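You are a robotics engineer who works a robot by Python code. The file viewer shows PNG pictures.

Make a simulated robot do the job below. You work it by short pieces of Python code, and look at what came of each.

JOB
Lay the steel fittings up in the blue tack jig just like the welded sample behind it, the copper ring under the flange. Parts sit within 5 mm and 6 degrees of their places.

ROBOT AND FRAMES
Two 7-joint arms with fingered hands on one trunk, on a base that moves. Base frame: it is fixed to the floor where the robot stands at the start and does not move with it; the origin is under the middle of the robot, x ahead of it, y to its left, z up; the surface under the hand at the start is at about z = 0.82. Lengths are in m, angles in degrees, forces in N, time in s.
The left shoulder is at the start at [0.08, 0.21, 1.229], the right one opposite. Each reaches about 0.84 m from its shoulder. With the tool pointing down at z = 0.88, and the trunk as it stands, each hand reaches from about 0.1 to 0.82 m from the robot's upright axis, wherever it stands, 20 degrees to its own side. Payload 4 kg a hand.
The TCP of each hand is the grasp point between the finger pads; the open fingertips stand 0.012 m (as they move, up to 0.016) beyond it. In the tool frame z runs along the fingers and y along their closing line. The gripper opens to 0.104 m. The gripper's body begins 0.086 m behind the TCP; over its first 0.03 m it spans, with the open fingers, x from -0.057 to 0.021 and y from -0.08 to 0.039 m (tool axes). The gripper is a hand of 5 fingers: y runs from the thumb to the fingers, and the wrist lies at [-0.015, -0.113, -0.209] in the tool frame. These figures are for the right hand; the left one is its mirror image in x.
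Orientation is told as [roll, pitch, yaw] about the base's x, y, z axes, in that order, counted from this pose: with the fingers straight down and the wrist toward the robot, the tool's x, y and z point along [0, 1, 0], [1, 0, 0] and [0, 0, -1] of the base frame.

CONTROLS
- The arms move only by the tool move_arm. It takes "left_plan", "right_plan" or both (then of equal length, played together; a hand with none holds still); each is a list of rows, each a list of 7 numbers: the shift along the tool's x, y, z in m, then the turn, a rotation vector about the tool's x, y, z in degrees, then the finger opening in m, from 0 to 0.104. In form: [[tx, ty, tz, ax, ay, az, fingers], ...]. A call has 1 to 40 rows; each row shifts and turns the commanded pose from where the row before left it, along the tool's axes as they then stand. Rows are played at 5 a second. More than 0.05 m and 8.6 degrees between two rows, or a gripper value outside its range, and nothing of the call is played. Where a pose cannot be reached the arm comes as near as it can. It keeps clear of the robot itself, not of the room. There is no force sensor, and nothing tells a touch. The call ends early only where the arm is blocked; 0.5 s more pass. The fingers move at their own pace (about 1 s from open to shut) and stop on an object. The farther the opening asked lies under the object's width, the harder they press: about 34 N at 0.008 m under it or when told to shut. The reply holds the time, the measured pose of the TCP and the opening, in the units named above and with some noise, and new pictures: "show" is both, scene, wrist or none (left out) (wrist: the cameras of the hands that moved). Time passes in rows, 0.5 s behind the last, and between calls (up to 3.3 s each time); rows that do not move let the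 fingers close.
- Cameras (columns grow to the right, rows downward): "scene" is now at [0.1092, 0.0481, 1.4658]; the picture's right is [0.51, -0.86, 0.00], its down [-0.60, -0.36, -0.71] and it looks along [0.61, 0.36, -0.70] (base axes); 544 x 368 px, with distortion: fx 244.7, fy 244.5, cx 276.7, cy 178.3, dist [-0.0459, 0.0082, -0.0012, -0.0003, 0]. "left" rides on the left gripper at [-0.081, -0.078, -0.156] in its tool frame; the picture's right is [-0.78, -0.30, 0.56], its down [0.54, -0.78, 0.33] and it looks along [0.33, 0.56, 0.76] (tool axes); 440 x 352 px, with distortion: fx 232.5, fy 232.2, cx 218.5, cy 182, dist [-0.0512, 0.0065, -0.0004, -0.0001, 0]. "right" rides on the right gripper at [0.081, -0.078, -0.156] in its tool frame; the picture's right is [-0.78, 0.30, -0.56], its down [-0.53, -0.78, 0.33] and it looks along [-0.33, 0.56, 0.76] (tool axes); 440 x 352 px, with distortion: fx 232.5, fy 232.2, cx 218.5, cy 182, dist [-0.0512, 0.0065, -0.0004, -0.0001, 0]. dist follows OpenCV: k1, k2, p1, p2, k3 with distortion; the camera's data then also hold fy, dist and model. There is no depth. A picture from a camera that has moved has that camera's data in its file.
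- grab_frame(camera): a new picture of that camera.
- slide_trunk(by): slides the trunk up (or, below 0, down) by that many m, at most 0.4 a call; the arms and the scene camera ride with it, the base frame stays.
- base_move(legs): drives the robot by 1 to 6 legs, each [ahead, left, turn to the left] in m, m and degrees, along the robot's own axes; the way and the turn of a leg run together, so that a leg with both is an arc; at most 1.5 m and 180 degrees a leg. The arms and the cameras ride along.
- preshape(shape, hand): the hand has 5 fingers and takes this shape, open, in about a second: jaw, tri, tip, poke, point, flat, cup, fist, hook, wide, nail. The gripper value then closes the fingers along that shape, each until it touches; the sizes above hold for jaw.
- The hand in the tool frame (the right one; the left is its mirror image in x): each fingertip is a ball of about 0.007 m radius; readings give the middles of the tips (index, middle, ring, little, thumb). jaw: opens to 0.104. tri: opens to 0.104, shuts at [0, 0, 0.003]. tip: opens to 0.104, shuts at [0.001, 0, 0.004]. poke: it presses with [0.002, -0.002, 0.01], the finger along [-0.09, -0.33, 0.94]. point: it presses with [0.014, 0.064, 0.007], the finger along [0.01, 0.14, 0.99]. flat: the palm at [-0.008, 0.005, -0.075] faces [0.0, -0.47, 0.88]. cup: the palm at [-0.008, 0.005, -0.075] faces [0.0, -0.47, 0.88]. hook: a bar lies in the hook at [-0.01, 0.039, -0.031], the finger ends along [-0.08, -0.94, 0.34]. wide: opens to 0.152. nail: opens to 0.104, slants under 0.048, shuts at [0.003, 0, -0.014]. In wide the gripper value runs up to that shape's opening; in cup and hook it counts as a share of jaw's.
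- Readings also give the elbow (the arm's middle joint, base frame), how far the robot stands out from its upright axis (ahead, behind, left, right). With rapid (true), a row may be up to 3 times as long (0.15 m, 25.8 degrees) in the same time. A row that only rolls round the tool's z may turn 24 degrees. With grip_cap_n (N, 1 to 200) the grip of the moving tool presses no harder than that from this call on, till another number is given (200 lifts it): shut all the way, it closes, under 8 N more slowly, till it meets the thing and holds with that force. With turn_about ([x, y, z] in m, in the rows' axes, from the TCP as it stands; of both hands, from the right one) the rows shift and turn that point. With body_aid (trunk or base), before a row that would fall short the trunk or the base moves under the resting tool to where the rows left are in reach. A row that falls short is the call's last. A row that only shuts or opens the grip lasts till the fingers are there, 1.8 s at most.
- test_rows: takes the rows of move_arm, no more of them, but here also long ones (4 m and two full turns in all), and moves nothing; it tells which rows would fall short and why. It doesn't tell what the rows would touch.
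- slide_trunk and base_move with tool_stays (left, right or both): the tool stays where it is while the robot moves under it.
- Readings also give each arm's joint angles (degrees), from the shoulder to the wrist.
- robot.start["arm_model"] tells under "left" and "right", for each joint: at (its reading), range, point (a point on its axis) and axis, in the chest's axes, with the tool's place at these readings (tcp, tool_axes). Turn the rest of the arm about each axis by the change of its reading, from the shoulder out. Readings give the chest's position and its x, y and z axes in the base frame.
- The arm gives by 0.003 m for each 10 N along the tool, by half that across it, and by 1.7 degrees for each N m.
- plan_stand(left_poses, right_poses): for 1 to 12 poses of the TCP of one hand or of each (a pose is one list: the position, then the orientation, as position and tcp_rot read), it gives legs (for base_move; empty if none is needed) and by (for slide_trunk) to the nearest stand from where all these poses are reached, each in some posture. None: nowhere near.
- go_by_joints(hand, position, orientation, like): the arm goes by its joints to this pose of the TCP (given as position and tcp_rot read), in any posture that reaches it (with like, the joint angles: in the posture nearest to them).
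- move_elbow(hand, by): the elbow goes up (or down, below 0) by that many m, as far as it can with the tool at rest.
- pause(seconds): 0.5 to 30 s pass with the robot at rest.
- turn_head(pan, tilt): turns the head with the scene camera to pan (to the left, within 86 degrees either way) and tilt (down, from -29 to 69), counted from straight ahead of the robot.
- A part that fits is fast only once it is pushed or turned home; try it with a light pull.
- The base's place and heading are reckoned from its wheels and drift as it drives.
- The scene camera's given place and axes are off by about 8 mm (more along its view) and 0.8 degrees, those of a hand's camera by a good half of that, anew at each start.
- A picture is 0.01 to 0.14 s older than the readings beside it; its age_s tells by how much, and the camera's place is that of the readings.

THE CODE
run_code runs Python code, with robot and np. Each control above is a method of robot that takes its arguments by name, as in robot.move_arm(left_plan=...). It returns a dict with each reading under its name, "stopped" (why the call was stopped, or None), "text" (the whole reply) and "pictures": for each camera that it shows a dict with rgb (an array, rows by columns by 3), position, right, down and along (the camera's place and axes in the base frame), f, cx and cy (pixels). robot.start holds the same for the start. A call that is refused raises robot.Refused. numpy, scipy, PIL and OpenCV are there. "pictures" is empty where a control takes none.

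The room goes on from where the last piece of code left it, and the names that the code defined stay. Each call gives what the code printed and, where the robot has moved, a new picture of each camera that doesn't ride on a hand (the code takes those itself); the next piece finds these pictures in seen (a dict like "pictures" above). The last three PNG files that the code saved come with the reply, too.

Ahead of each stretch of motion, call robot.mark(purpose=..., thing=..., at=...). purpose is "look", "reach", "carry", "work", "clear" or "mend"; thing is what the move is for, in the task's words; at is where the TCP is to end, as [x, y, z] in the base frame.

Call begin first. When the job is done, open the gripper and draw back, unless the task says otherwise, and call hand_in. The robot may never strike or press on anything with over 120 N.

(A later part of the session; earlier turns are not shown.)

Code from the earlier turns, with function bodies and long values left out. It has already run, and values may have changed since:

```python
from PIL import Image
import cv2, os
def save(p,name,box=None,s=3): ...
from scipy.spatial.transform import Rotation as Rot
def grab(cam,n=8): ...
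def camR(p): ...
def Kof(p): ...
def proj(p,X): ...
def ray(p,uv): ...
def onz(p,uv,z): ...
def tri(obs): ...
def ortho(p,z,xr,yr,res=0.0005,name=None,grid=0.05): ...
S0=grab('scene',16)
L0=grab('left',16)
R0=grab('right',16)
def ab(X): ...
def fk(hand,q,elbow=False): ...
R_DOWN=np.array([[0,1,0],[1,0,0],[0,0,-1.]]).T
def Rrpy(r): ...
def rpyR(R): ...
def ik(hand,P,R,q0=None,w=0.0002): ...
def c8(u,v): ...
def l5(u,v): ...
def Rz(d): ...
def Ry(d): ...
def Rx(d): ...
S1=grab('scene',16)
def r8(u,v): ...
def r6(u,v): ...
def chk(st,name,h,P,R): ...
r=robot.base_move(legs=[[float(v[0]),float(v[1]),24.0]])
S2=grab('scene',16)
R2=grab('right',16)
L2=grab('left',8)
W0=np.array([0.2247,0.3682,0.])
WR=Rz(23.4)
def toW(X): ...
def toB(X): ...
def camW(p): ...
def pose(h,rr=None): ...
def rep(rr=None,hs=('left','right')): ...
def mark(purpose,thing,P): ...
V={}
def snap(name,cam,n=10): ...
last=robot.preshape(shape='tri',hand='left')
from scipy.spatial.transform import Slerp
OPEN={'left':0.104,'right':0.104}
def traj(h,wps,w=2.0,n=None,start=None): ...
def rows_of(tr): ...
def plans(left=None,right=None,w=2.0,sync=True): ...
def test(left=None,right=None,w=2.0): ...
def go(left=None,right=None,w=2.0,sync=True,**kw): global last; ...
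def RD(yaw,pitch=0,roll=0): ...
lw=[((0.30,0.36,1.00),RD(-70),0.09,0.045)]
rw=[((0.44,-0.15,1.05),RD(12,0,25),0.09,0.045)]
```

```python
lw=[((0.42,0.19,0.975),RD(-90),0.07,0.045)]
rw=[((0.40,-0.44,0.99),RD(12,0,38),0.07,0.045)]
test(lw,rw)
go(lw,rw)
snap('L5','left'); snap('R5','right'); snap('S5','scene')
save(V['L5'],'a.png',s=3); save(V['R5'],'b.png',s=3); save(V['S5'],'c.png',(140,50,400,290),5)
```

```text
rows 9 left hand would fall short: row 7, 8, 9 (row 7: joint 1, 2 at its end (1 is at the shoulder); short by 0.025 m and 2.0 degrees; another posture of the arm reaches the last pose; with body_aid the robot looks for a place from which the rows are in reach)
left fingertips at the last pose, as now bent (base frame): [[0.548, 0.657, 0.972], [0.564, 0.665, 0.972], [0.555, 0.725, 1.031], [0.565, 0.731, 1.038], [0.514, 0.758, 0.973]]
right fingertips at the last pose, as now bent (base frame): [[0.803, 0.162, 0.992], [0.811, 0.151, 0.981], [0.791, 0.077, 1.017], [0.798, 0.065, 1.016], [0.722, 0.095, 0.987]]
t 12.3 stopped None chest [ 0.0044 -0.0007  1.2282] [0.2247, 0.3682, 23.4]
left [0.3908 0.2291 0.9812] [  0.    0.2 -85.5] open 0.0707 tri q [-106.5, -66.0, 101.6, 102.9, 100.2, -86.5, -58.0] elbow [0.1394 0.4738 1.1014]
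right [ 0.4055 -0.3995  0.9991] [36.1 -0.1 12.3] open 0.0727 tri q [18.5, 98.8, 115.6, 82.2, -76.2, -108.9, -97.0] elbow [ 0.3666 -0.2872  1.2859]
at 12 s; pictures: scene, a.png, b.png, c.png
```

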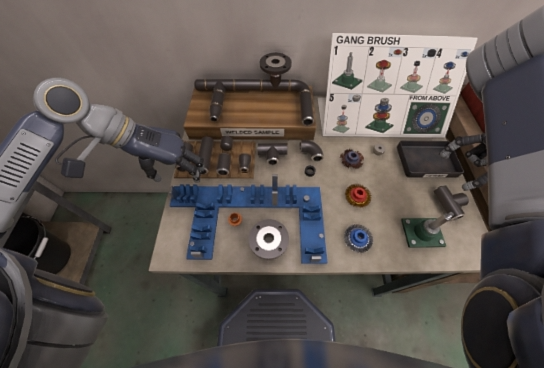

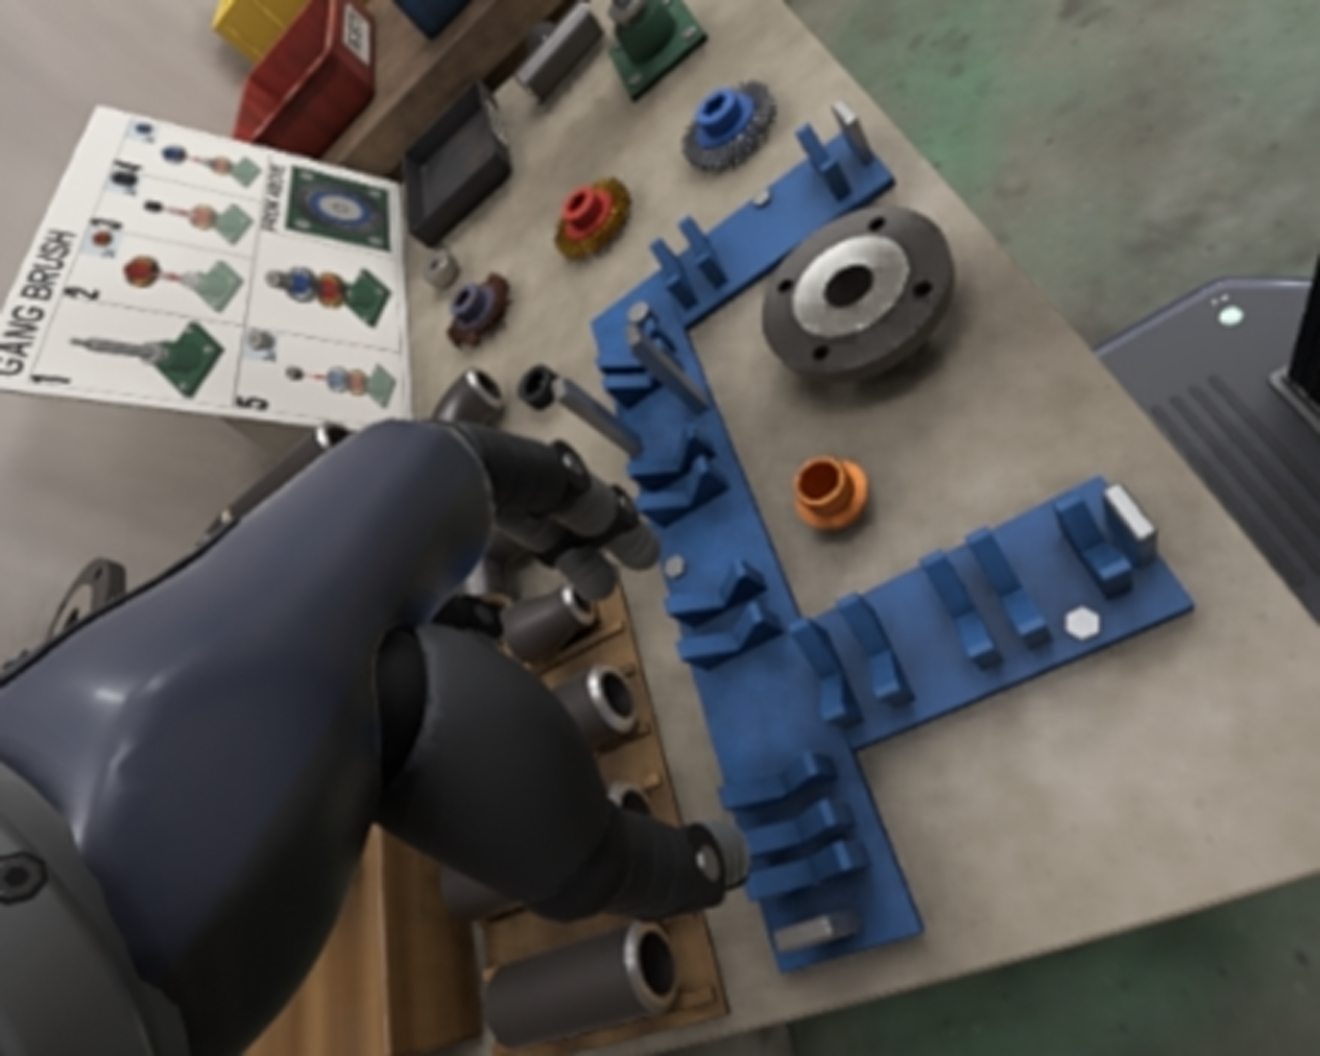

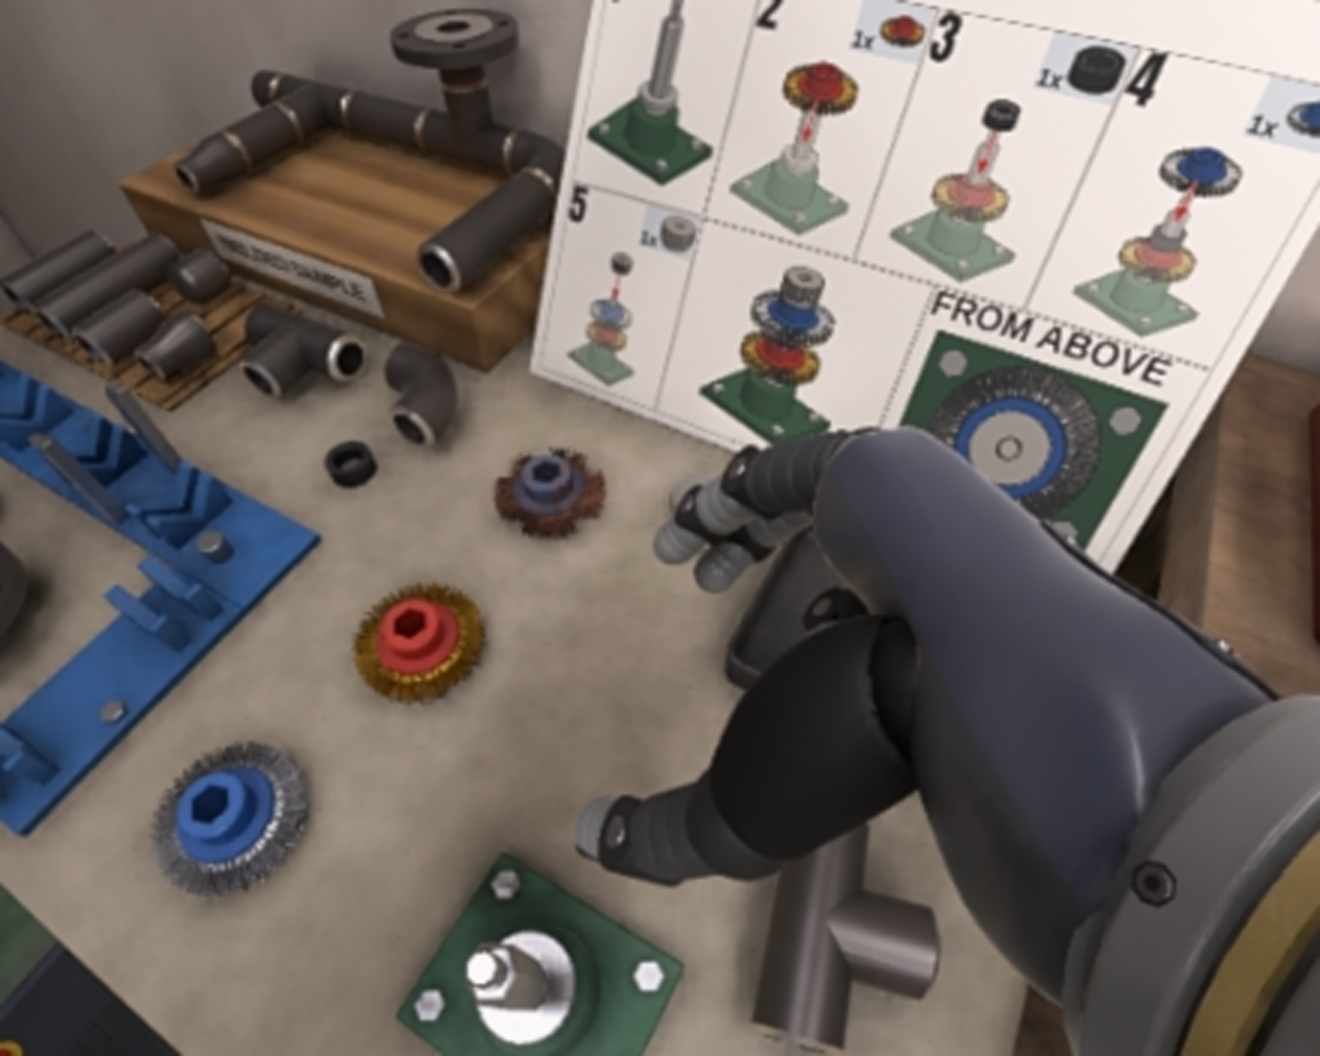

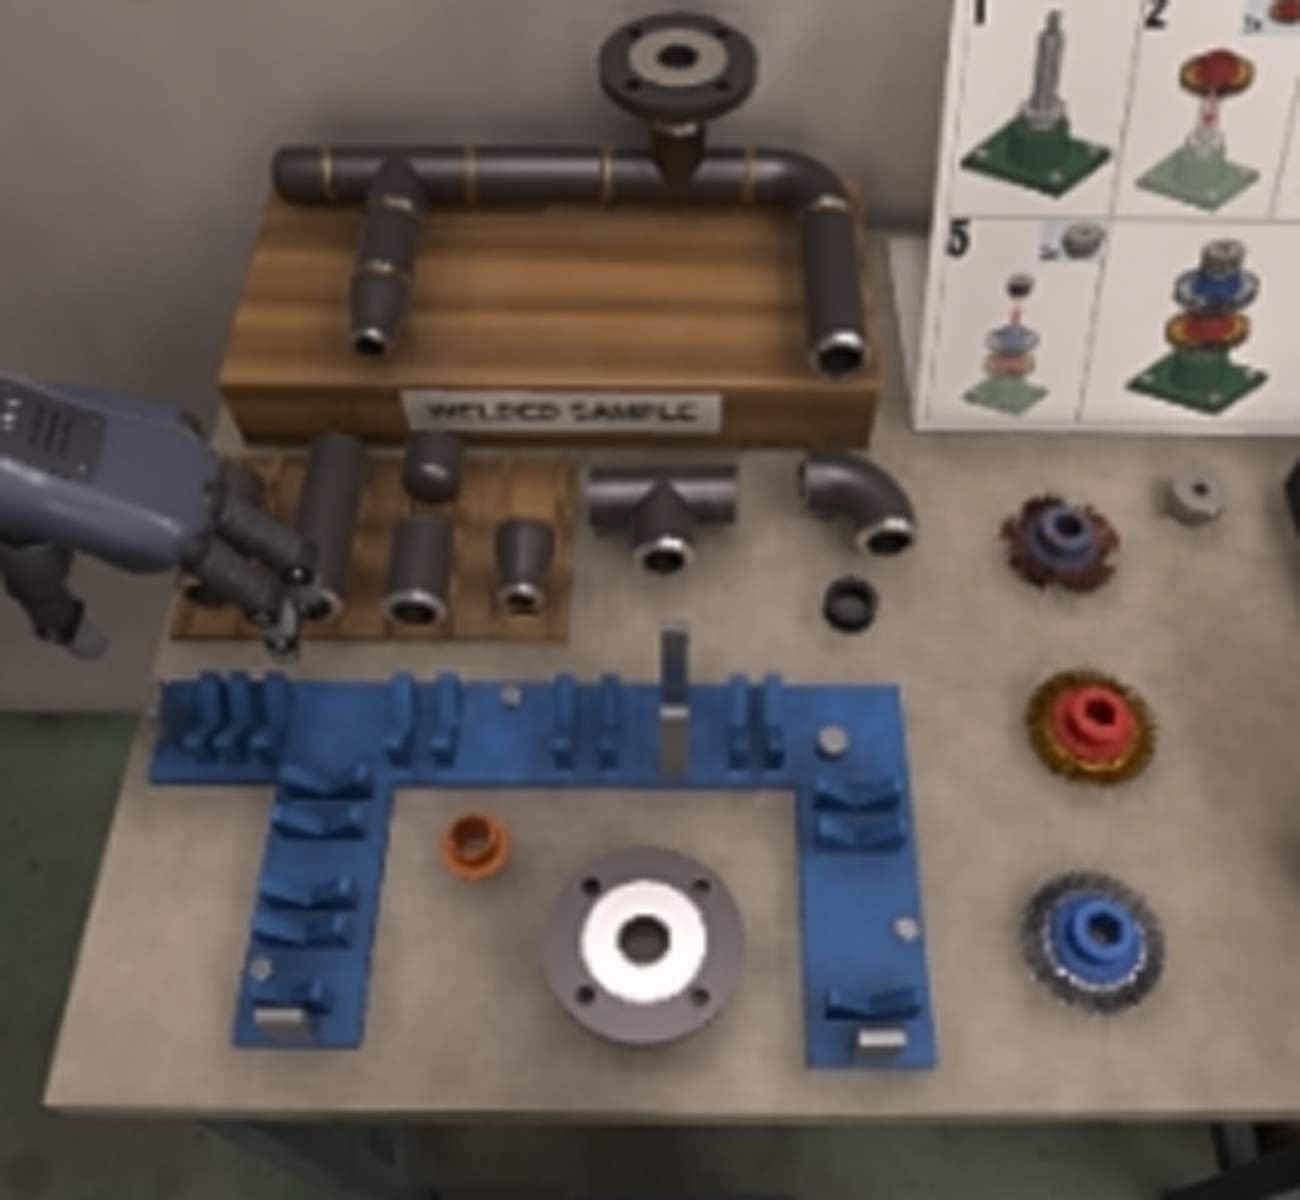

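```python
def k3(u,v): return ((u+.5)/3-.5,(v+.5)/3-.5)
def s5(u,v): return (140+(u+.5)/5-.5,50+(v+.5)/5-.5)
OBS={}
def add(view,f,**kw):
    for k,uv in kw.items(): OBS[(view,k)]=(np.array(f(*uv)),0.6)
add('L4',k3,hexL=(853,476),hexM=(612,399),hexR=(763,107),pin=(642,192),fc=(784,193),fNR=(821,146),fNL=(832,207),fFL=(747,247),fFR=(743,186),LBnl=(931,475),LBnr=(910,377),RLn=(694,664),RLf=(603,681),inL=(691,545),RBnl=(863,110),RBnr=(853,57),inR=(678,210),RRf=(613,190),pTL=(118,162),pBL=(459,272),sf=(169,371),tNL=(1042,647))
add('L5',k3,hexL=(1082,623),hexM=(675,566),hexR=(762,198),pin=(638,312),fc=(848,285),fNR=(876,224),fNL=(923,289),fFL=(820,353),fFR=(785,286),LBnl=(1192,603),LBnr=(1101,478),RLn=(921,930),RLf=(783,968),inL=(856,749),RBnl=(893,178),inR=(686,327),RRf=(592,325),pTR=(99,107))
add('R4',k3,hexM=(241,581),hexR=(370,1021),pin=(448,788),fc=(103,881),fFL=(112,796),fFR=(197,861),fNR=(94,975),fNL=(8,899),RRf=(557,770),inR=(392,806),pTL=(991,113),sf=(702,151))
add('R5',k3,hexR=(112,711),pin=(210,543),RRf=(320,538),RBnr=(24,831),pBL=(531,372),sf=(454,27))
add('R2',k3,hexM=(131,1003),sf=(698,421))
add('S5',s5,hexL=(260,967),hexM=(511,694),hexR=(906,928),pin=(831,740),fc=(644,939),fFL=(592,885),fFR=(700,885),fNL=(585,994),fNR=(700,995),LBnl=(235,1044),LBnr=(361,1045),RLn=(152,781),RBnl=(808,1065),RBnr=(937,1065),RRf=(898,686),inR=(796,788),sf=(677,56),pBL=(916,429),tNL=(47,1103))
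add('S2',lambda u,v:((u+.5)/2.5-.5,(v+.5)/2.5-.5),pTL=(834,83),pTR=(1195,95),hexL=(482,609),hexM=(607,472),hexR=(806,589),fc=(674,595))
add('S0',c8,RBnr=(908,1128),RBnl=(757,1112),RRf=(975,772),LBnl=(103,1030),LBnr=(243,1045),fc=(582,947),sf=(828,108),pin=(872,803),hexR=(908,992),fFL=(540,896),fFR=(664,910),fNL=(498,991),fNR=(628,1005))
add('L0',l5,RBnr=(1205,343),RBnl=(1115,465),RRf=(843,267),LBnl=(678,1027),LBnr=(765,910),fc=(865,548),sf=(210,175),pin=(835,325),hexR=(1053,320),fFL=(782,583),fFR=(860,479),fNL=(869,628),fNR=(955,515),pBL=(660,190))
CAL={c:np.zeros(6) for c in('scene','left','right')}; ST0=np.zeros(3); VE={}; PT={}
def C(name,cal=None,st0=None,ve=None):
    p=V[name]; c=(CAL if cal is None else cal)[p['cam']]; R=camR(p)
    pos=p['position']+R@c[:3]; R=R@Rot.from_rotvec(c[3:]).as_matrix()
    e=(VE if ve is None else ve).get(name)
    if e is not None: pos=pos+e[:3]; R=Rot.from_rotvec(e[3:]).as_matrix()@R
    if p['stand']==0:
        s=ST0 if st0 is None else st0; Z=Rz(np.degrees(s[2])); pos=Z@pos+[s[0],s[1],0]; R=Z@R
    q=dict(p); q.update(position=pos,right=R[:,0],down=R[:,1],along=R[:,2]); return q
from scipy.sparse import lil_matrix
def BA(verbose=True,sv=(0.0004,np.radians(0.06))):
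    global ST0
    cnt={}
    for (v,k) in OBS: cnt.setdefault(k,[]).append(v)
    ks=[k for k in cnt if len(cnt[k])>=2]; vs=sorted({v for v,k in OBS if k in ks}); ki={k:i for i,k in enumerate(ks)}
    for k in ks:
        if k not in PT: PT[k]=tri([(C(v),OBS[(v,k)][0]) for v in cnt[k]])[0]
    cs=['scene','left','right']; nv=len(vs); o=21+6*nv
    x0=np.r_[np.concatenate([CAL[c] for c in cs]),ST0,np.concatenate([VE.get(v,np.zeros(6)) for v in vs]),np.concatenate([PT[k] for k in ks])]
    sig=np.r_[[.008]*3,[np.radians(.8)]*3,([.005]*3+[np.radians(.5)]*3)*2,.02,.02,.02,([sv[0]]*3+[sv[1]]*3)*nv]
    dat={v:[k for k in ks if (v,k) in OBS] for v in vs}
    idx={v:np.array([ki[k] for k in dat[v]]) for v in vs}; uv={v:np.array([OBS[(v,k)][0] for k in dat[v]]) for v in vs}; sg={v:np.array([OBS[(v,k)][1] for k in dat[v]])[:,None] for v in vs}
    def un(x): return {c:x[6*i:6*i+6] for i,c in enumerate(cs)},x[18:21],{v:x[21+6*i:27+6*i] for i,v in enumerate(vs)},x[o:].reshape(-1,3)
    def f(x):
        cal,s,ve,X=un(x); rs=[]
        for v in vs:
            e=(proj(C(v,cal,s,ve),X[idx[v]])-uv[v])/sg[v]; n2=(e**2).sum(1,keepdims=True)/4+1e-12
            rs.append((e*np.sqrt(np.log1p(n2)/n2)).ravel())
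        return np.r_[x[:o]/sig,np.concatenate(rs)]
    m=len(f(x0)); S=lil_matrix((m,len(x0)),dtype=int); row=o
    for i in range(o): S[i,i]=1
    for j,v in enumerate(vs):
        ci=cs.index(V[v]['cam'])
        for i in idx[v]:
            S[row:row+2,6*ci:6*ci+6]=1; S[row:row+2,18:21]=1; S[row:row+2,21+6*j:27+6*j]=1; S[row:row+2,o+3*i:o+3*i+3]=1; row+=2
    from scipy.optimize._numdiff import approx_derivative,group_columns
    import scipy.sparse as sp, scipy.sparse.linalg as spl
    S=S.tocsc(); G=group_columns(S); x=x0; lam=1e-6; r0=f(x)
    for it in range(30):
        J=approx_derivative(f,x,method='2-point',abs_step=1e-7,sparsity=(S,G),f0=r0); H=(J.T@J).tocsc(); g=J.T@r0
        for _ in range(8):
            dx=spl.spsolve(H+lam*sp.diags(H.diagonal()),-g); r1=f(x+dx)
            if r1@r1<r0@r0: lam/=5; break
            lam*=10
        else: break
        d=r0@r0-r1@r1; x=x+dx; r0=r1
        if d<0.02: break
    cal,ST0,ve,X=un(x); CAL.update(cal); VE.update(ve); PT.update({k:X[i] for k,i in ki.items()})
    if verbose:
        sd=np.sqrt(np.diag(np.linalg.inv(H.toarray())))
        for i,c in enumerate(cs): print(c,np.round(cal[c][:3]*1e3,1),np.round(np.degrees(cal[c][3:]),2),'sd',np.round(sd[6*i:6*i+3]*1e3,1),np.round(np.degrees(sd[6*i+3:6*i+6]),2))
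        print('st0',ST0)
        for v in vs:
            e=np.linalg.norm(proj(C(v),X[idx[v]])-uv[v],axis=1); print(v,len(e),'med %.2f max %.2f'%(np.median(e),e.max()),dat[v][e.argmax()],np.round(ve[v][:3]*1e3,1),np.round(np.degrees(ve[v][3:]),2))
BA()
for k in PT: print(k,PT[k])
```

```text
scene [-2.8  0.1  0.7] [-0.75  0.02 -0.28] sd [3.5 3.8 3.1] [0.26 0.25 0.19]
left [ 0.3 -4.7  4.1] [ 0.12  0.23 -0.09] sd [2.5 2.1 2.6] [0.2  0.21 0.19]
right [ 0.9  0.2 -7.5] [ 0.07 -0.26  0.15] sd [2.6 3.1 2.3] [0.23 0.25 0.2 ]
st0 [ 0.0039  0.0046 -0.0116]
L0 14 med 0.17 max 0.35 LBnr [0. 0. 0.] [ 0.   -0.01  0.01]
L4 22 med 0.26 max 2.15 RRf [-0.1 -0.   0. ] [-0.02  0.01  0.  ]
L5 18 med 0.18 max 0.45 RBnl [ 0.   0.  -0.1] [ 0.02 -0.   -0.01]
R2 2 med 0.27 max 0.29 hexM [-0.1  0.   0. ] [0.   0.01 0.01]
R4 12 med 0.20 max 0.80 inR [ 0.1 -0.  -0.1] [-0.01  0.   -0.02]
R5 6 med 0.30 max 0.85 RRf [-0.  -0.   0.1] [ 0.02 -0.01  0.01]
S0 13 med 0.20 max 0.43 RBnr [-0.  -0.  -0.1] [-0.01  0.02 -0.01]
S2 6 med 0.21 max 0.59 hexR [0.1 0.1 0. ] [ 0.02 -0.03  0.01]
S5 19 med 0.27 max 0.58 RBnr [-0.1 -0.1 -0. ] [-0.02  0.01 -0.  ]
hexL [0.2842 0.2164 0.8339]
hexM [0.4439 0.1014 0.8331]
hexR [ 0.3086 -0.1132  0.831 ]
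pin [ 0.4115 -0.0797  0.8421]
fc [0.2934 0.0209 0.8574]
fNR [ 0.2658 -0.0057  0.8562]
fNL [0.2664 0.0493 0.856 ]
fFL [0.3215 0.0484 0.8562]
fFR [ 0.3211 -0.0064  0.8559]
LBnl [0.2476 0.2243 0.8267]
LBnr [0.248  0.163  0.8258]
RLn [0.3898 0.2991 0.8263]
RLf [0.4516 0.2991 0.8272]
inL [0.3878 0.2264 0.8271]
RBnl [ 0.2407 -0.0611  0.8254]
RBnr [ 0.2416 -0.1229  0.8236]
inR [ 0.3895 -0.0584  0.8272]
RRf [ 0.4544 -0.1217  0.8257]
pTL [ 0.7969 -0.1501  1.0844]
pBL [ 0.6497 -0.1495  0.8254]
sf [0.8091 0.0096 0.9904]
tNL [0.2178 0.3167 0.8176]
pTR [ 0.7998 -0.5651  1.0825]
at 12 s; pictures: none, as the robot has not moved
```

```python
def gray(p): return cv2.cvtColor(p['rgb'],cv2.COLOR_RGB2GRAY).astype(np.float32)
def patch(p,g,X,e1,e2,half,res,blur=0):
    t=np.arange(-half,half+1)*res
    G=X+t[None,:,None]*e1+t[:,None,None]*e2
    c=(G-p['position'])@p['along']
    if c.min()<0.05: return None
    d=(X-p['position']); 
    if np.degrees(np.arccos(d@p['along']/np.linalg.norm(d)))>58: return None
    uv=proj(p,G).astype(np.float32); h,w=g.shape
    if uv[...,0].min()<1 or uv[...,1].min()<1 or uv[...,0].max()>w-2 or uv[...,1].max()>h-2: return None
    im=cv2.remap(g,uv[...,0],uv[...,1],cv2.INTER_CUBIC)
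    return cv2.GaussianBlur(im,(0,0),blur) if blur else im
def match(name,X,e1,e2,views,half=14,res=0.001,sr=4,thr=0.9,sig=0.3,blur=1.5,minc=0.004):
    n=np.cross(e1,e2); cand=[]
    for v in views:
        p=CC[v]; d=X-p['position']; cs=abs(d@n)/np.linalg.norm(d)
        if cs<0.4: continue
        a=patch(p,GG[v],X,e1,e2,half+sr,res,blur)
        if a is not None: cand.append((np.linalg.norm(d)/np.sqrt(cs),v,a))
    cand.sort(key=lambda t:t[0]); best=[]
    for ri in range(min(3,len(cand))):
        T=cand[ri][2][sr:-sr,sr:-sr]; got=[(cand[ri][1],np.zeros(2))]
        for j,(q,v,a) in enumerate(cand):
            if j==ri: continue
            M=cv2.matchTemplate(a,T,cv2.TM_CCOEFF_NORMED); iy,ix=np.unravel_index(M.argmax(),M.shape)
            if M.max()<thr or min(ix,iy)==0 or max(ix,iy)==2*sr: continue
            g=np.array([M[iy,ix+1]-M[iy,ix-1],M[iy+1,ix]-M[iy-1,ix]])/2
            hxy=(M[iy+1,ix+1]+M[iy-1,ix-1]-M[iy+1,ix-1]-M[iy-1,ix+1])/4
            H=np.array([[M[iy,ix+1]+M[iy,ix-1]-2*M[iy,ix],hxy],[hxy,M[iy+1,ix]+M[iy-1,ix]-2*M[iy,ix]]])
            if np.linalg.eigvalsh(-H).min()<minc: continue
            got.append((v,np.array([ix-sr,iy-sr])-np.linalg.solve(H,g)))
        if len(got)>len(best): best=got
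    if len(best)<3: return 0
    for k in [k for k in OBS if k[1]==name]: del OBS[k]
    for v,s in best: OBS[(v,name)]=(proj(CC[v],X+res*(s[0]*e1+s[1]*e2)),sig)
    PT[name]=X.copy(); return len(best)
ex,ey,ez=np.eye(3)
def automatch(views):
    global CC,GG
    CC={v:C(v) for v in views}; GG={v:gray(V[v]) for v in views}; n=0;m=0
    a=PT['pTR']-PT['pTL']; b=PT['pBL']-PT['pTL']; e1=a/np.linalg.norm(a); e2=b-e1*(b@e1); e2/=np.linalg.norm(e2)
    for i,s in enumerate(np.arange(0.025,0.40,0.035)):
        for j,t in enumerate(np.arange(0.025,0.29,0.035)):
            n+=match('P%d_%d'%(i,j),PT['pTL']+s*e1+t*e2,e1,e2,views,half=16,blur=2.0)>0
    for i,x in enumerate(np.arange(0.245,0.64,0.03)):
        for j,y in enumerate(np.arange(-0.55,0.3,0.03)):
            if 0.37<x<0.47 and y>-0.14 or x>0.47 and y>0.05 or x<0.47 and (-0.14<y<0.085 or 0.14<y<0.25): continue
            m+=match('T%d_%d'%(i,j),np.array([x,y,ZT]),ex,ey,views,half=16,blur=2.0,thr=0.92,sig=0.6,minc=0.005)>0
    print(n,m)
ZT=0.82
AV=['S0','S1','L0','R0','S2','R3','L4','R4','S4','L5','R5','S5']
automatch(AV); del OBS[('L4','RRf')]
BA()
print(np.percentile([PT[k][2] for k in PT if k[0]=='T'],[10,25,50,75,90]))
def circ(p,X,r,n=None,N=48):
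    n=(X-p['position']) if n is None else np.array(n,float); n=n/np.linalg.norm(n); a=np.cross(n,[0.3,0.5,0.81]); a/=np.linalg.norm(a); b=np.cross(n,a)
    t=np.linspace(0,2*np.pi,N+1)[:,None]; return X+r*(np.cos(t)*a+np.sin(t)*b)
def over(p,lines,name,box=None,s=3,gam=1.0):
    if isinstance(p,str): p=C(p)
    box=box or (0,0,p['rgb'].shape[1],p['rgb'].shape[0]); im=p['rgb'][box[1]:box[3],box[0]:box[2]]
    im=(255*(im/255.)**gam).astype(np.uint8)
    im=cv2.resize(im,None,fx=s,fy=s,interpolation=cv2.INTER_CUBIC)
    for L in lines:
        col=(0,255,0)
        if isinstance(L,tuple): L,col=L
        L=np.array(L,float).reshape(-1,3)
        if ((L-p['position'])@p['along']).min()<0.03: continue
        uv=((proj(p,L)-box[:2]+.5)*s-.5)
        if len(uv)==1: cv2.circle(im,tuple(np.round(uv[0]).astype(int)),2,col,-1)
        else: cv2.polylines(im,[np.round(uv*16).astype(np.int32)],False,col,1,cv2.LINE_AA,4)
    if name: Image.fromarray(im).save(name)
    return im
def tips(h,rr=None):
    rr=rr or last; P,R=pose(h,rr); return P+np.array(rr[h+'_fingertips'])@R.T
RD5=last
over('L5',[circ(C('L5'),X,0.007) for X in tips('left')],'a.png',(160,140,280,310),6,0.7)
over('R5',[circ(C('R5'),X,0.007) for X in tips('right')],'b.png',(170,140,290,310),6,0.7)
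```

```text
74 65
scene [-5.4  1.7  1.1] [-0.65  0.09 -0.46] sd [1.2 2.3 2.2] [0.11 0.09 0.09]
left [ 0.6 -2.8  3.5] [ 0.16  0.32 -0.27] sd [1.8 1.1 1.8] [0.1  0.11 0.09]
right [-1.5 -1.7 -8. ] [-0.09 -0.07 -0.04] sd [1.7 1.9 1.6] [0.09 0.11 0.09]
st0 [ 0.0048  0.0051 -0.0117]
L0 29 med 0.19 max 0.86 T0_22 [0.1 0.  0.1] [-0.   -0.03  0.01]
L4 79 med 0.11 max 1.00 RBnr [-0.1  0.1  0.1] [ 0. -0.  0.]
L5 87 med 0.09 max 0.51 T0_12 [ 0.  -0.1 -0.2] [ 0.02  0.02 -0.01]
R0 56 med 0.11 max 0.48 T5_7 [-0.1 -0.  -0. ] [-0.01  0.02  0.01]
R2 2 med 0.39 max 0.47 sf [-0.1  0.2 -0. ] [0.02 0.01 0.01]
R3 3 med 0.23 max 0.39 T12_9 [-0.1 -0.1  0.1] [-0.03  0.02 -0.03]
R4 37 med 0.09 max 0.69 inR [ 0.3  0.2 -0.6] [ 0.01  0.03 -0.02]
R5 74 med 0.07 max 0.75 RBnr [-0.  -0.2  0.6] [ 0.02 -0.07 -0.  ]
S0 116 med 0.10 max 0.68 T4_7 [-0.  -0.1 -0.1] [ 0.01  0.04 -0.06]
S1 83 med 0.08 max 0.87 T0_22 [ 0.1  0.1 -0. ] [0.01 0.01 0.05]
S2 112 med 0.07 max 0.78 T0_22 [0.2 0.3 0. ] [ 0.   -0.02  0.05]
S4 60 med 0.06 max 0.71 P0_6 [0.  0.1 0. ] [-0.   -0.01  0.01]
S5 129 med 0.09 max 1.07 T3_27 [-0.1 -0.4  0.1] [-0.01 -0.01 -0.05]
[0.7752 0.819  0.8201 0.8213 0.8243]
at 12 s; pictures: a.png, b.png
```

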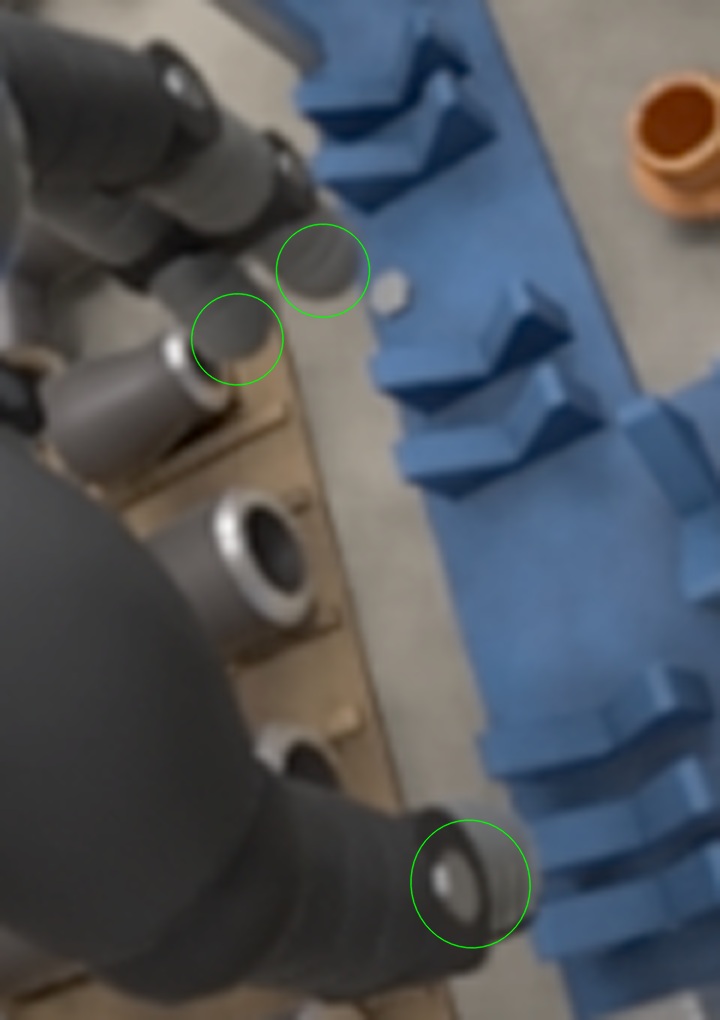

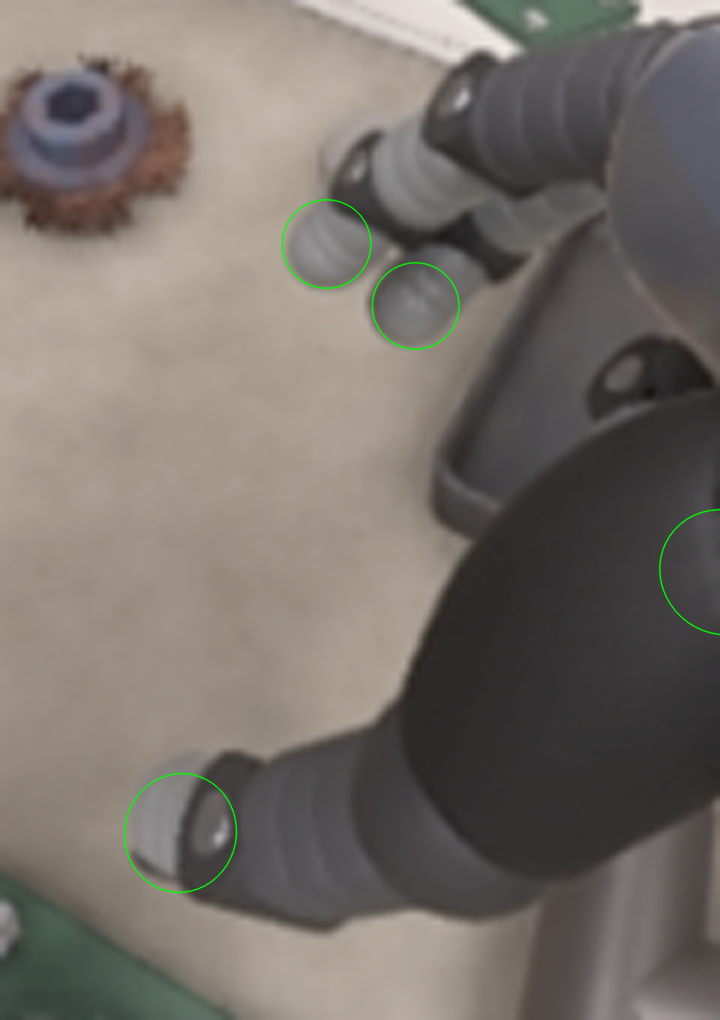

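```python
FIX=[]
def c6(x0,y0,u,v,s=6): return np.array([x0+(u+.5)/s-.5,y0+(v+.5)/s-.5])
tl=tips('left',RD5); tr=tips('right',RD5)
FIX+=[('L5',tl[0],c6(160,140,317,254),0.9),('L5',tl[1],c6(160,140,224,317),0.9),('R5',tr[0],c6(170,140,327,243),0.9),('R5',tr[1],c6(170,140,416,304),0.9)]
import inspect
from scipy.optimize._numdiff import approx_derivative,group_columns
import scipy.sparse as sp, scipy.sparse.linalg as spl
def BA(verbose=True,sv=(0.0004,np.radians(0.06))):
    global ST0
    cnt={}
    for (v,k) in OBS: cnt.setdefault(k,[]).append(v)
    ks=[k for k in cnt if len(cnt[k])>=2]; vs=sorted({v for v,k in OBS if k in ks}); ki={k:i for i,k in enumerate(ks)}
    for k in ks:
        if k not in PT: PT[k]=tri([(C(v),OBS[(v,k)][0]) for v in cnt[k]])[0]
    cs=['scene','left','right']; nv=len(vs); o=21+6*nv
    x0=np.r_[np.concatenate([CAL[c] for c in cs]),ST0,np.concatenate([VE.get(v,np.zeros(6)) for v in vs]),np.concatenate([PT[k] for k in ks])]
    sig=np.r_[[.008]*3,[np.radians(.8)]*3,([.005]*3+[np.radians(.5)]*3)*2,.02,.02,.02,([sv[0]]*3+[sv[1]]*3)*nv]
    dat={v:[k for k in ks if (v,k) in OBS] for v in vs}
    idx={v:np.array([ki[k] for k in dat[v]]) for v in vs}; uv={v:np.array([OBS[(v,k)][0] for k in dat[v]]) for v in vs}; sg={v:np.array([OBS[(v,k)][1] for k in dat[v]])[:,None] for v in vs}
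    ti=np.array([ki[k] for k in ks if k[0]=='T'])
    def un(x): return {c:x[6*i:6*i+6] for i,c in enumerate(cs)},x[18:21],{v:x[21+6*i:27+6*i] for i,v in enumerate(vs)},x[o:].reshape(-1,3)
    def rob(e):
        n2=(e**2).sum(1,keepdims=True)/4+1e-12; return (e*np.sqrt(np.log1p(n2)/n2)).ravel()
    def f(x):
        cal,s,ve,X=un(x); rs=[rob((proj(C(v,cal,s,ve),X[idx[v]])-uv[v])/sg[v]) for v in vs]
        rs.append(rob((X[ti,2:3]-0.82)/0.005))
        rs+=[(proj(C(v,cal,s,{}),Xf)-u)/g for v,Xf,u,g in FIX]
        return np.r_[x[:o]/sig,np.concatenate(rs)]
    m=len(f(x0)); S=lil_matrix((m,len(x0)),dtype=int); row=o
    for i in range(o): S[i,i]=1
    for j,v in enumerate(vs):
        ci=cs.index(V[v]['cam'])
        for i in idx[v]:
            S[row:row+2,6*ci:6*ci+6]=1; S[row:row+2,18:21]=1; S[row:row+2,21+6*j:27+6*j]=1; S[row:row+2,o+3*i:o+3*i+3]=1; row+=2
    for i in ti: S[row,o+3*i+2]=1; row+=1
    S[row:,:18]=1
    S=S.tocsc(); G=group_columns(S); x=x0; lam=1e-7; r0=f(x)
    for it in range(40):
        J=approx_derivative(f,x,method='2-point',abs_step=1e-7,sparsity=(S,G),f0=r0); H=(J.T@J).tocsc(); g=J.T@r0
        for _ in range(8):
            dx=spl.spsolve(H+lam*sp.diags(H.diagonal()),-g); r1=f(x+dx)
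            if r1@r1<r0@r0: lam/=5; break
            lam*=10
        else: break
        d=r0@r0-r1@r1; x=x+dx; r0=r1
        if d<0.01: break
    cal,ST0,ve,X=un(x); CAL.update(cal); VE.update(ve); PT.update({k:X[i] for k,i in ki.items()})
    sd=np.sqrt(np.diag(np.linalg.inv(H.toarray())))
    for i,c in enumerate(cs): print(c,np.round(cal[c][:3]*1e3,1),np.round(np.degrees(cal[c][3:]),2),'sd',np.round(sd[6*i:6*i+3]*1e3,1),np.round(np.degrees(sd[6*i+3:6*i+6]),2))
    print('tips',np.round(r0[-2*len(FIX):],1))
    if verbose:
        for v in vs:
            e=np.linalg.norm(proj(C(v),X[idx[v]])-uv[v],axis=1); print(v,len(e),'med %.2f max %.2f'%(np.median(e),e.max()),dat[v][e.argmax()],np.round(ve[v][:3]*1e3,1),np.round(np.degrees(ve[v][3:]),2))
for k in [k for k in PT if k[0]=='T' and abs(PT[k][2]-0.82)>0.008]:
    for kk in [kk for kk in OBS if kk[1]==k]: del OBS[kk]
    del PT[k]
BA(False)
for k in PT:
    if k[0] not in 'PT': print(k,PT[k])
save(V['L5'],'a.png',(230,150,410,330),7)
save(V['R4'],'b.png',(0,130,200,352),6)
save(V['L4'],'c.png',(180,0,330,240),6)
```

```text
scene [-6.3  2.7  0.9] [-0.59  0.12 -0.51] sd [0.9 1.4 1.1] [0.11 0.08 0.07]
left [ 2.  -0.6  3.5] [ 0.21  0.25 -0.3 ] sd [0.7 0.6 1. ] [0.09 0.1  0.08]
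right [-1.8 -1.9 -7.9] [-0.05 -0.06 -0.08] sd [0.7 0.6 0.9] [0.08 0.1  0.07]
tips [-0.   0.6  1.4  1.7  0.4 -0.2  0.4 -0. ]
hexL [0.2837 0.2189 0.8308]
hexM [0.4439 0.1035 0.8307]
hexR [ 0.3086 -0.1115  0.8296]
pin [ 0.4118 -0.0777  0.8405]
fc [0.2931 0.0229 0.8556]
fNR [ 0.2655 -0.0038  0.8545]
fNL [0.266  0.0514 0.8541]
fFL [0.3213 0.0506 0.8543]
fFR [ 0.3209 -0.0044  0.8542]
LBnl [0.2469 0.2267 0.8238]
LBnr [0.2474 0.1651 0.8232]
RLn [0.3896 0.3021 0.8229]
RLf [0.4514 0.3023 0.8242]
inL [0.3876 0.2293 0.8244]
RBnl [ 0.2405 -0.0596  0.8237]
RBnr [ 0.2416 -0.1215  0.8223]
inR [ 0.3897 -0.0564  0.8252]
RRf [ 0.4552 -0.1198  0.8238]
pTL [ 0.7995 -0.1467  1.0836]
pBL [ 0.6512 -0.1476  0.8243]
sf [0.8099 0.0126 0.9896]
tNL [0.2169 0.3192 0.8136]
pTR [ 0.8047 -0.5647  1.0818]
at 12 s; pictures: a.png, b.png, c.png
```

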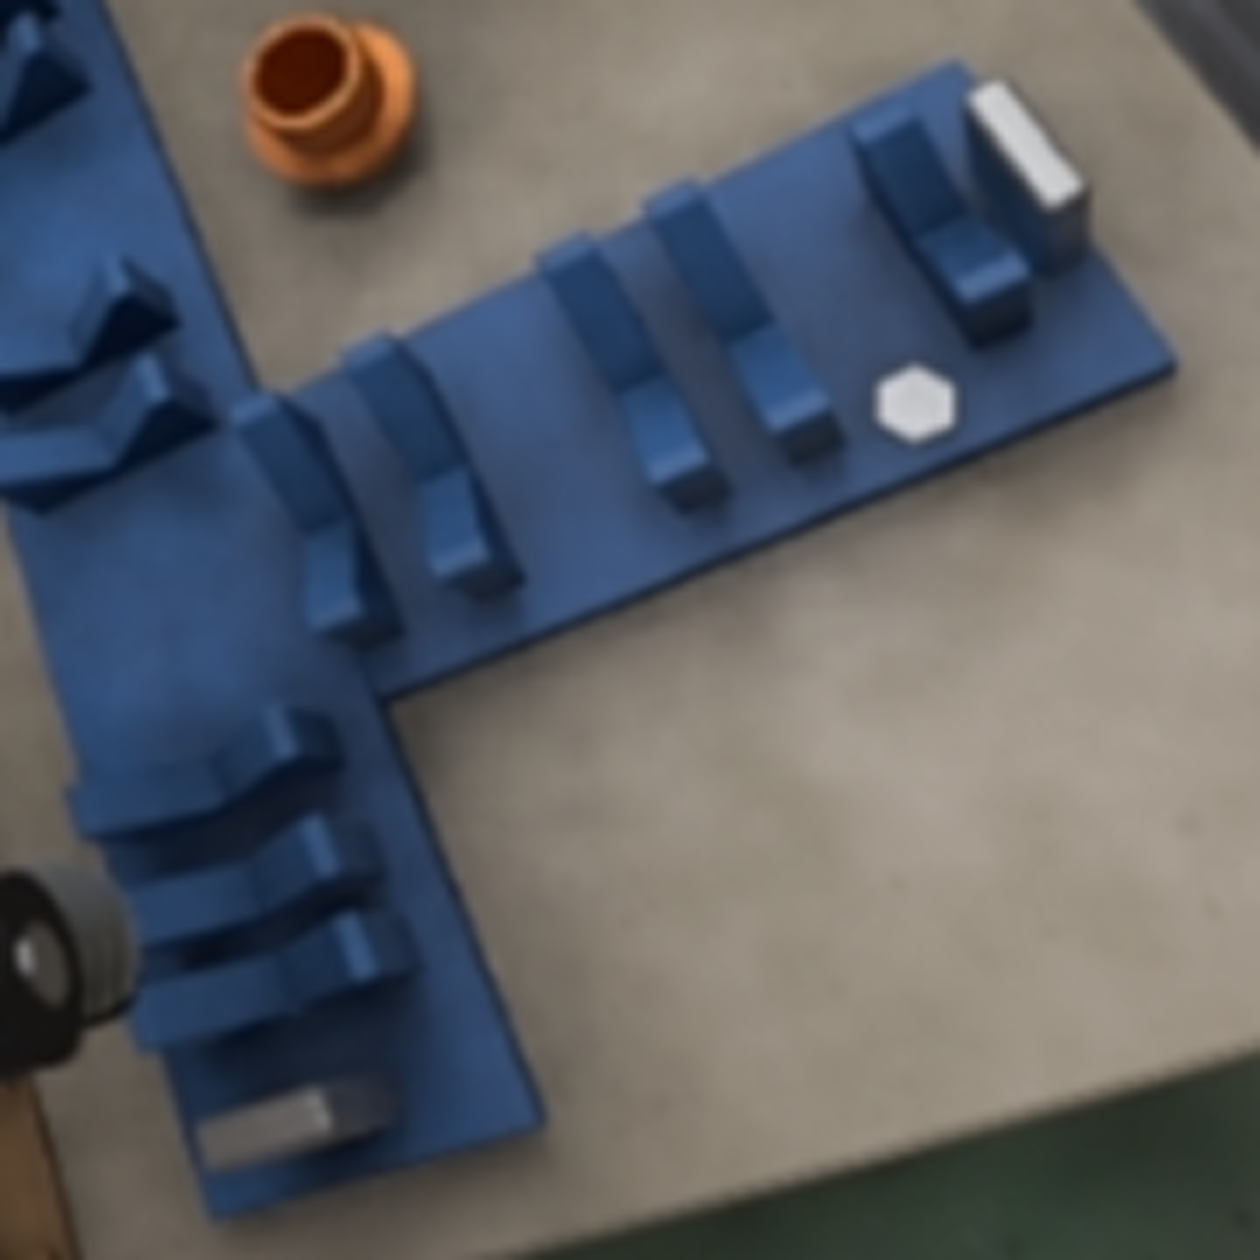

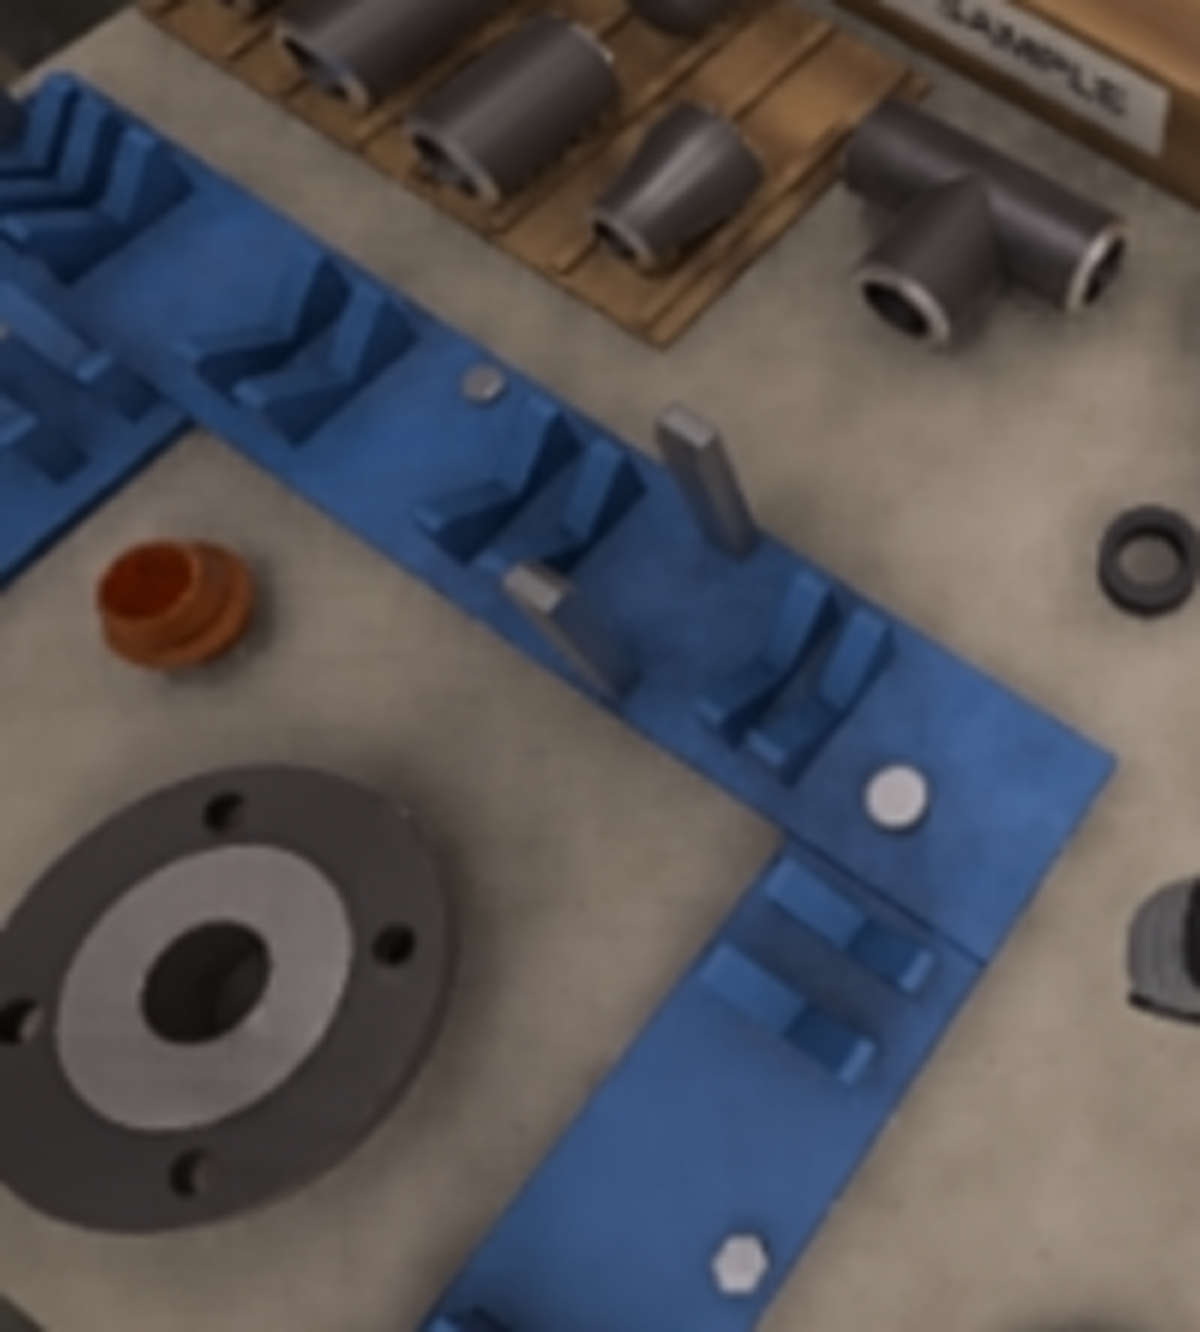

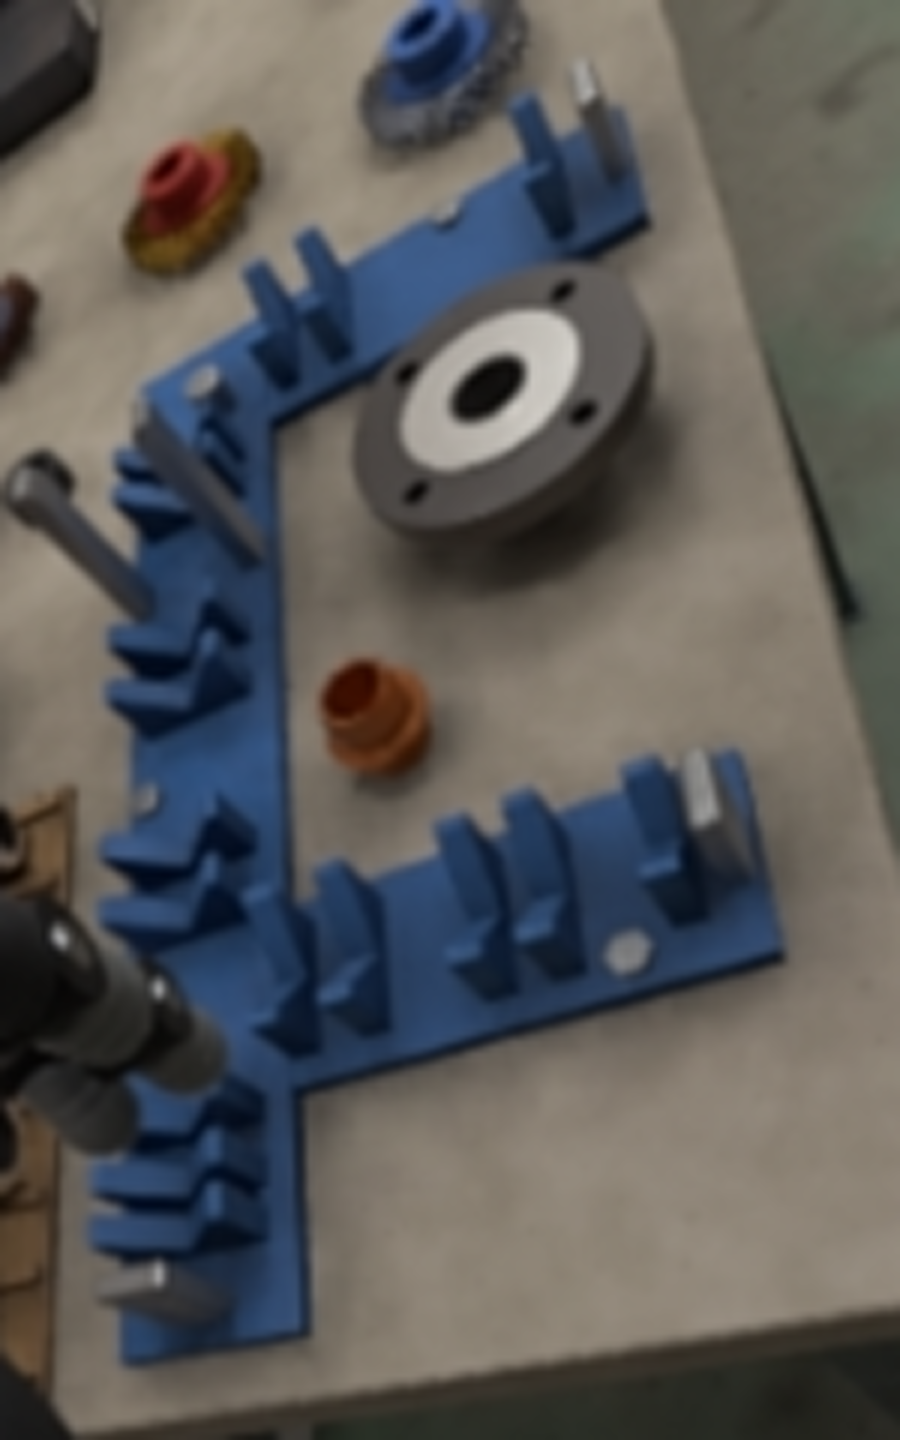

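```python
a5=lambda u,v:c6(230,150,u,v,7); a4=lambda u,v:c6(180,0,u,v,6); r4=lambda u,v:c6(0,130,u,v,6)
def T(name,*obs):
    X,e=tri([(C(v),np.array(uv)) for v,uv in obs]); print(name,X,np.round(np.abs(e).max(),1)); return X
for n,p,q in [('b1r',(256,408),(265,893)),('b1l',(332,615),(268,1022)),('b2r',(368,352),(335,870)),('b2l',(455,565),(338,1000)),('b3r',(566,252),(453,825)),('b3l',(678,472),(467,955)),('b4r',(673,197),(520,800)),('b4l',(797,418),(535,928)),('b4v',(750,336),(550,903)),('b5r',(880,122),(640,768)),('b5l',(985,280),(660,873)),('stopL',(1027,145),(702,788))]:
    T(n,('L5',a5(*p)),('L4',a4(*q)))
T('r4n',('L5',a5(150,375)),('R4',r4(185,350)),('L4',a4(212,865)));T('r5n',('L5',a5(120,275)),('R4',r4(245,395)),('L4',a4(212,808)))
T('r4f',('R4',r4(325,255)),('L4',a4(105,912)));T('r5f',('R4',r4(372,292)),('L4',a4(105,850)))
T('r6f',('R4',r4(543,403)),('L4',a4(112,697)));T('r7f',('R4',r4(603,448)),('L4',a4(113,640)))
T('postN',('R4',r4(533,587)),('L4',a4(142,418)),('S5',s5(675,712)),('R5',k3(42,443)))
T('postF',('R4',r4(687,425)),('L5',k3(559,388)),('S5',s5(676,628)),('R5',k3(113,392)))
T('stopR',('L4',a4(585,80)),('L5',k3(844,113)),('S5',s5(882,1037)))
T('e2r',('L4',a4(308,238)),('R4',r4(858,1062)),('L5',k3(686,223)));T('e1r',('L4',a4(256,270)),('R4',r4(918,972)),('L5',k3(658,244)))
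```

```text
b1r [0.3836 0.1754 0.8502] 0.4
b1l [0.3852 0.2169 0.8472] 0.2
b2r [0.3602 0.1747 0.8485] 0.2
b2l [0.3609 0.2178 0.8491] 0.2
b3r [0.3206 0.1761 0.852 ] 0.2
b3l [0.3203 0.2189 0.8527] 0.6
b4r [0.3006 0.1758 0.852 ] 0.2
b4l [0.3002 0.2192 0.8555] 0.9
b4v [0.3013 0.1985 0.8347] 0.6
b5r [0.2673 0.1812 0.8546] 0.1
b5l [0.2672 0.2113 0.8518] 0.2
stopL [0.2524 0.197  0.8595] 0.2
r4n [0.4    0.1613 0.8544] 0.3
r5n [0.4    0.1381 0.853 ] 0.4
r4f [0.4445 0.1601 0.8502] 0.0
r5f [0.4431 0.1377 0.8526] 0.2
r6f [0.444  0.0723 0.8514] 0.1
r7f [0.4428 0.0479 0.8531] 0.0
postN [0.397  0.0099 0.8987] 0.3
postF [0.4472 0.0098 0.8999] 0.9
stopR [ 0.2456 -0.0901  0.8593] 0.4
e2r [ 0.3567 -0.1105  0.8503] 0.1
e1r [ 0.3797 -0.1103  0.8506] 0.2
at 12 s; pictures: none, as the robot has not moved
```

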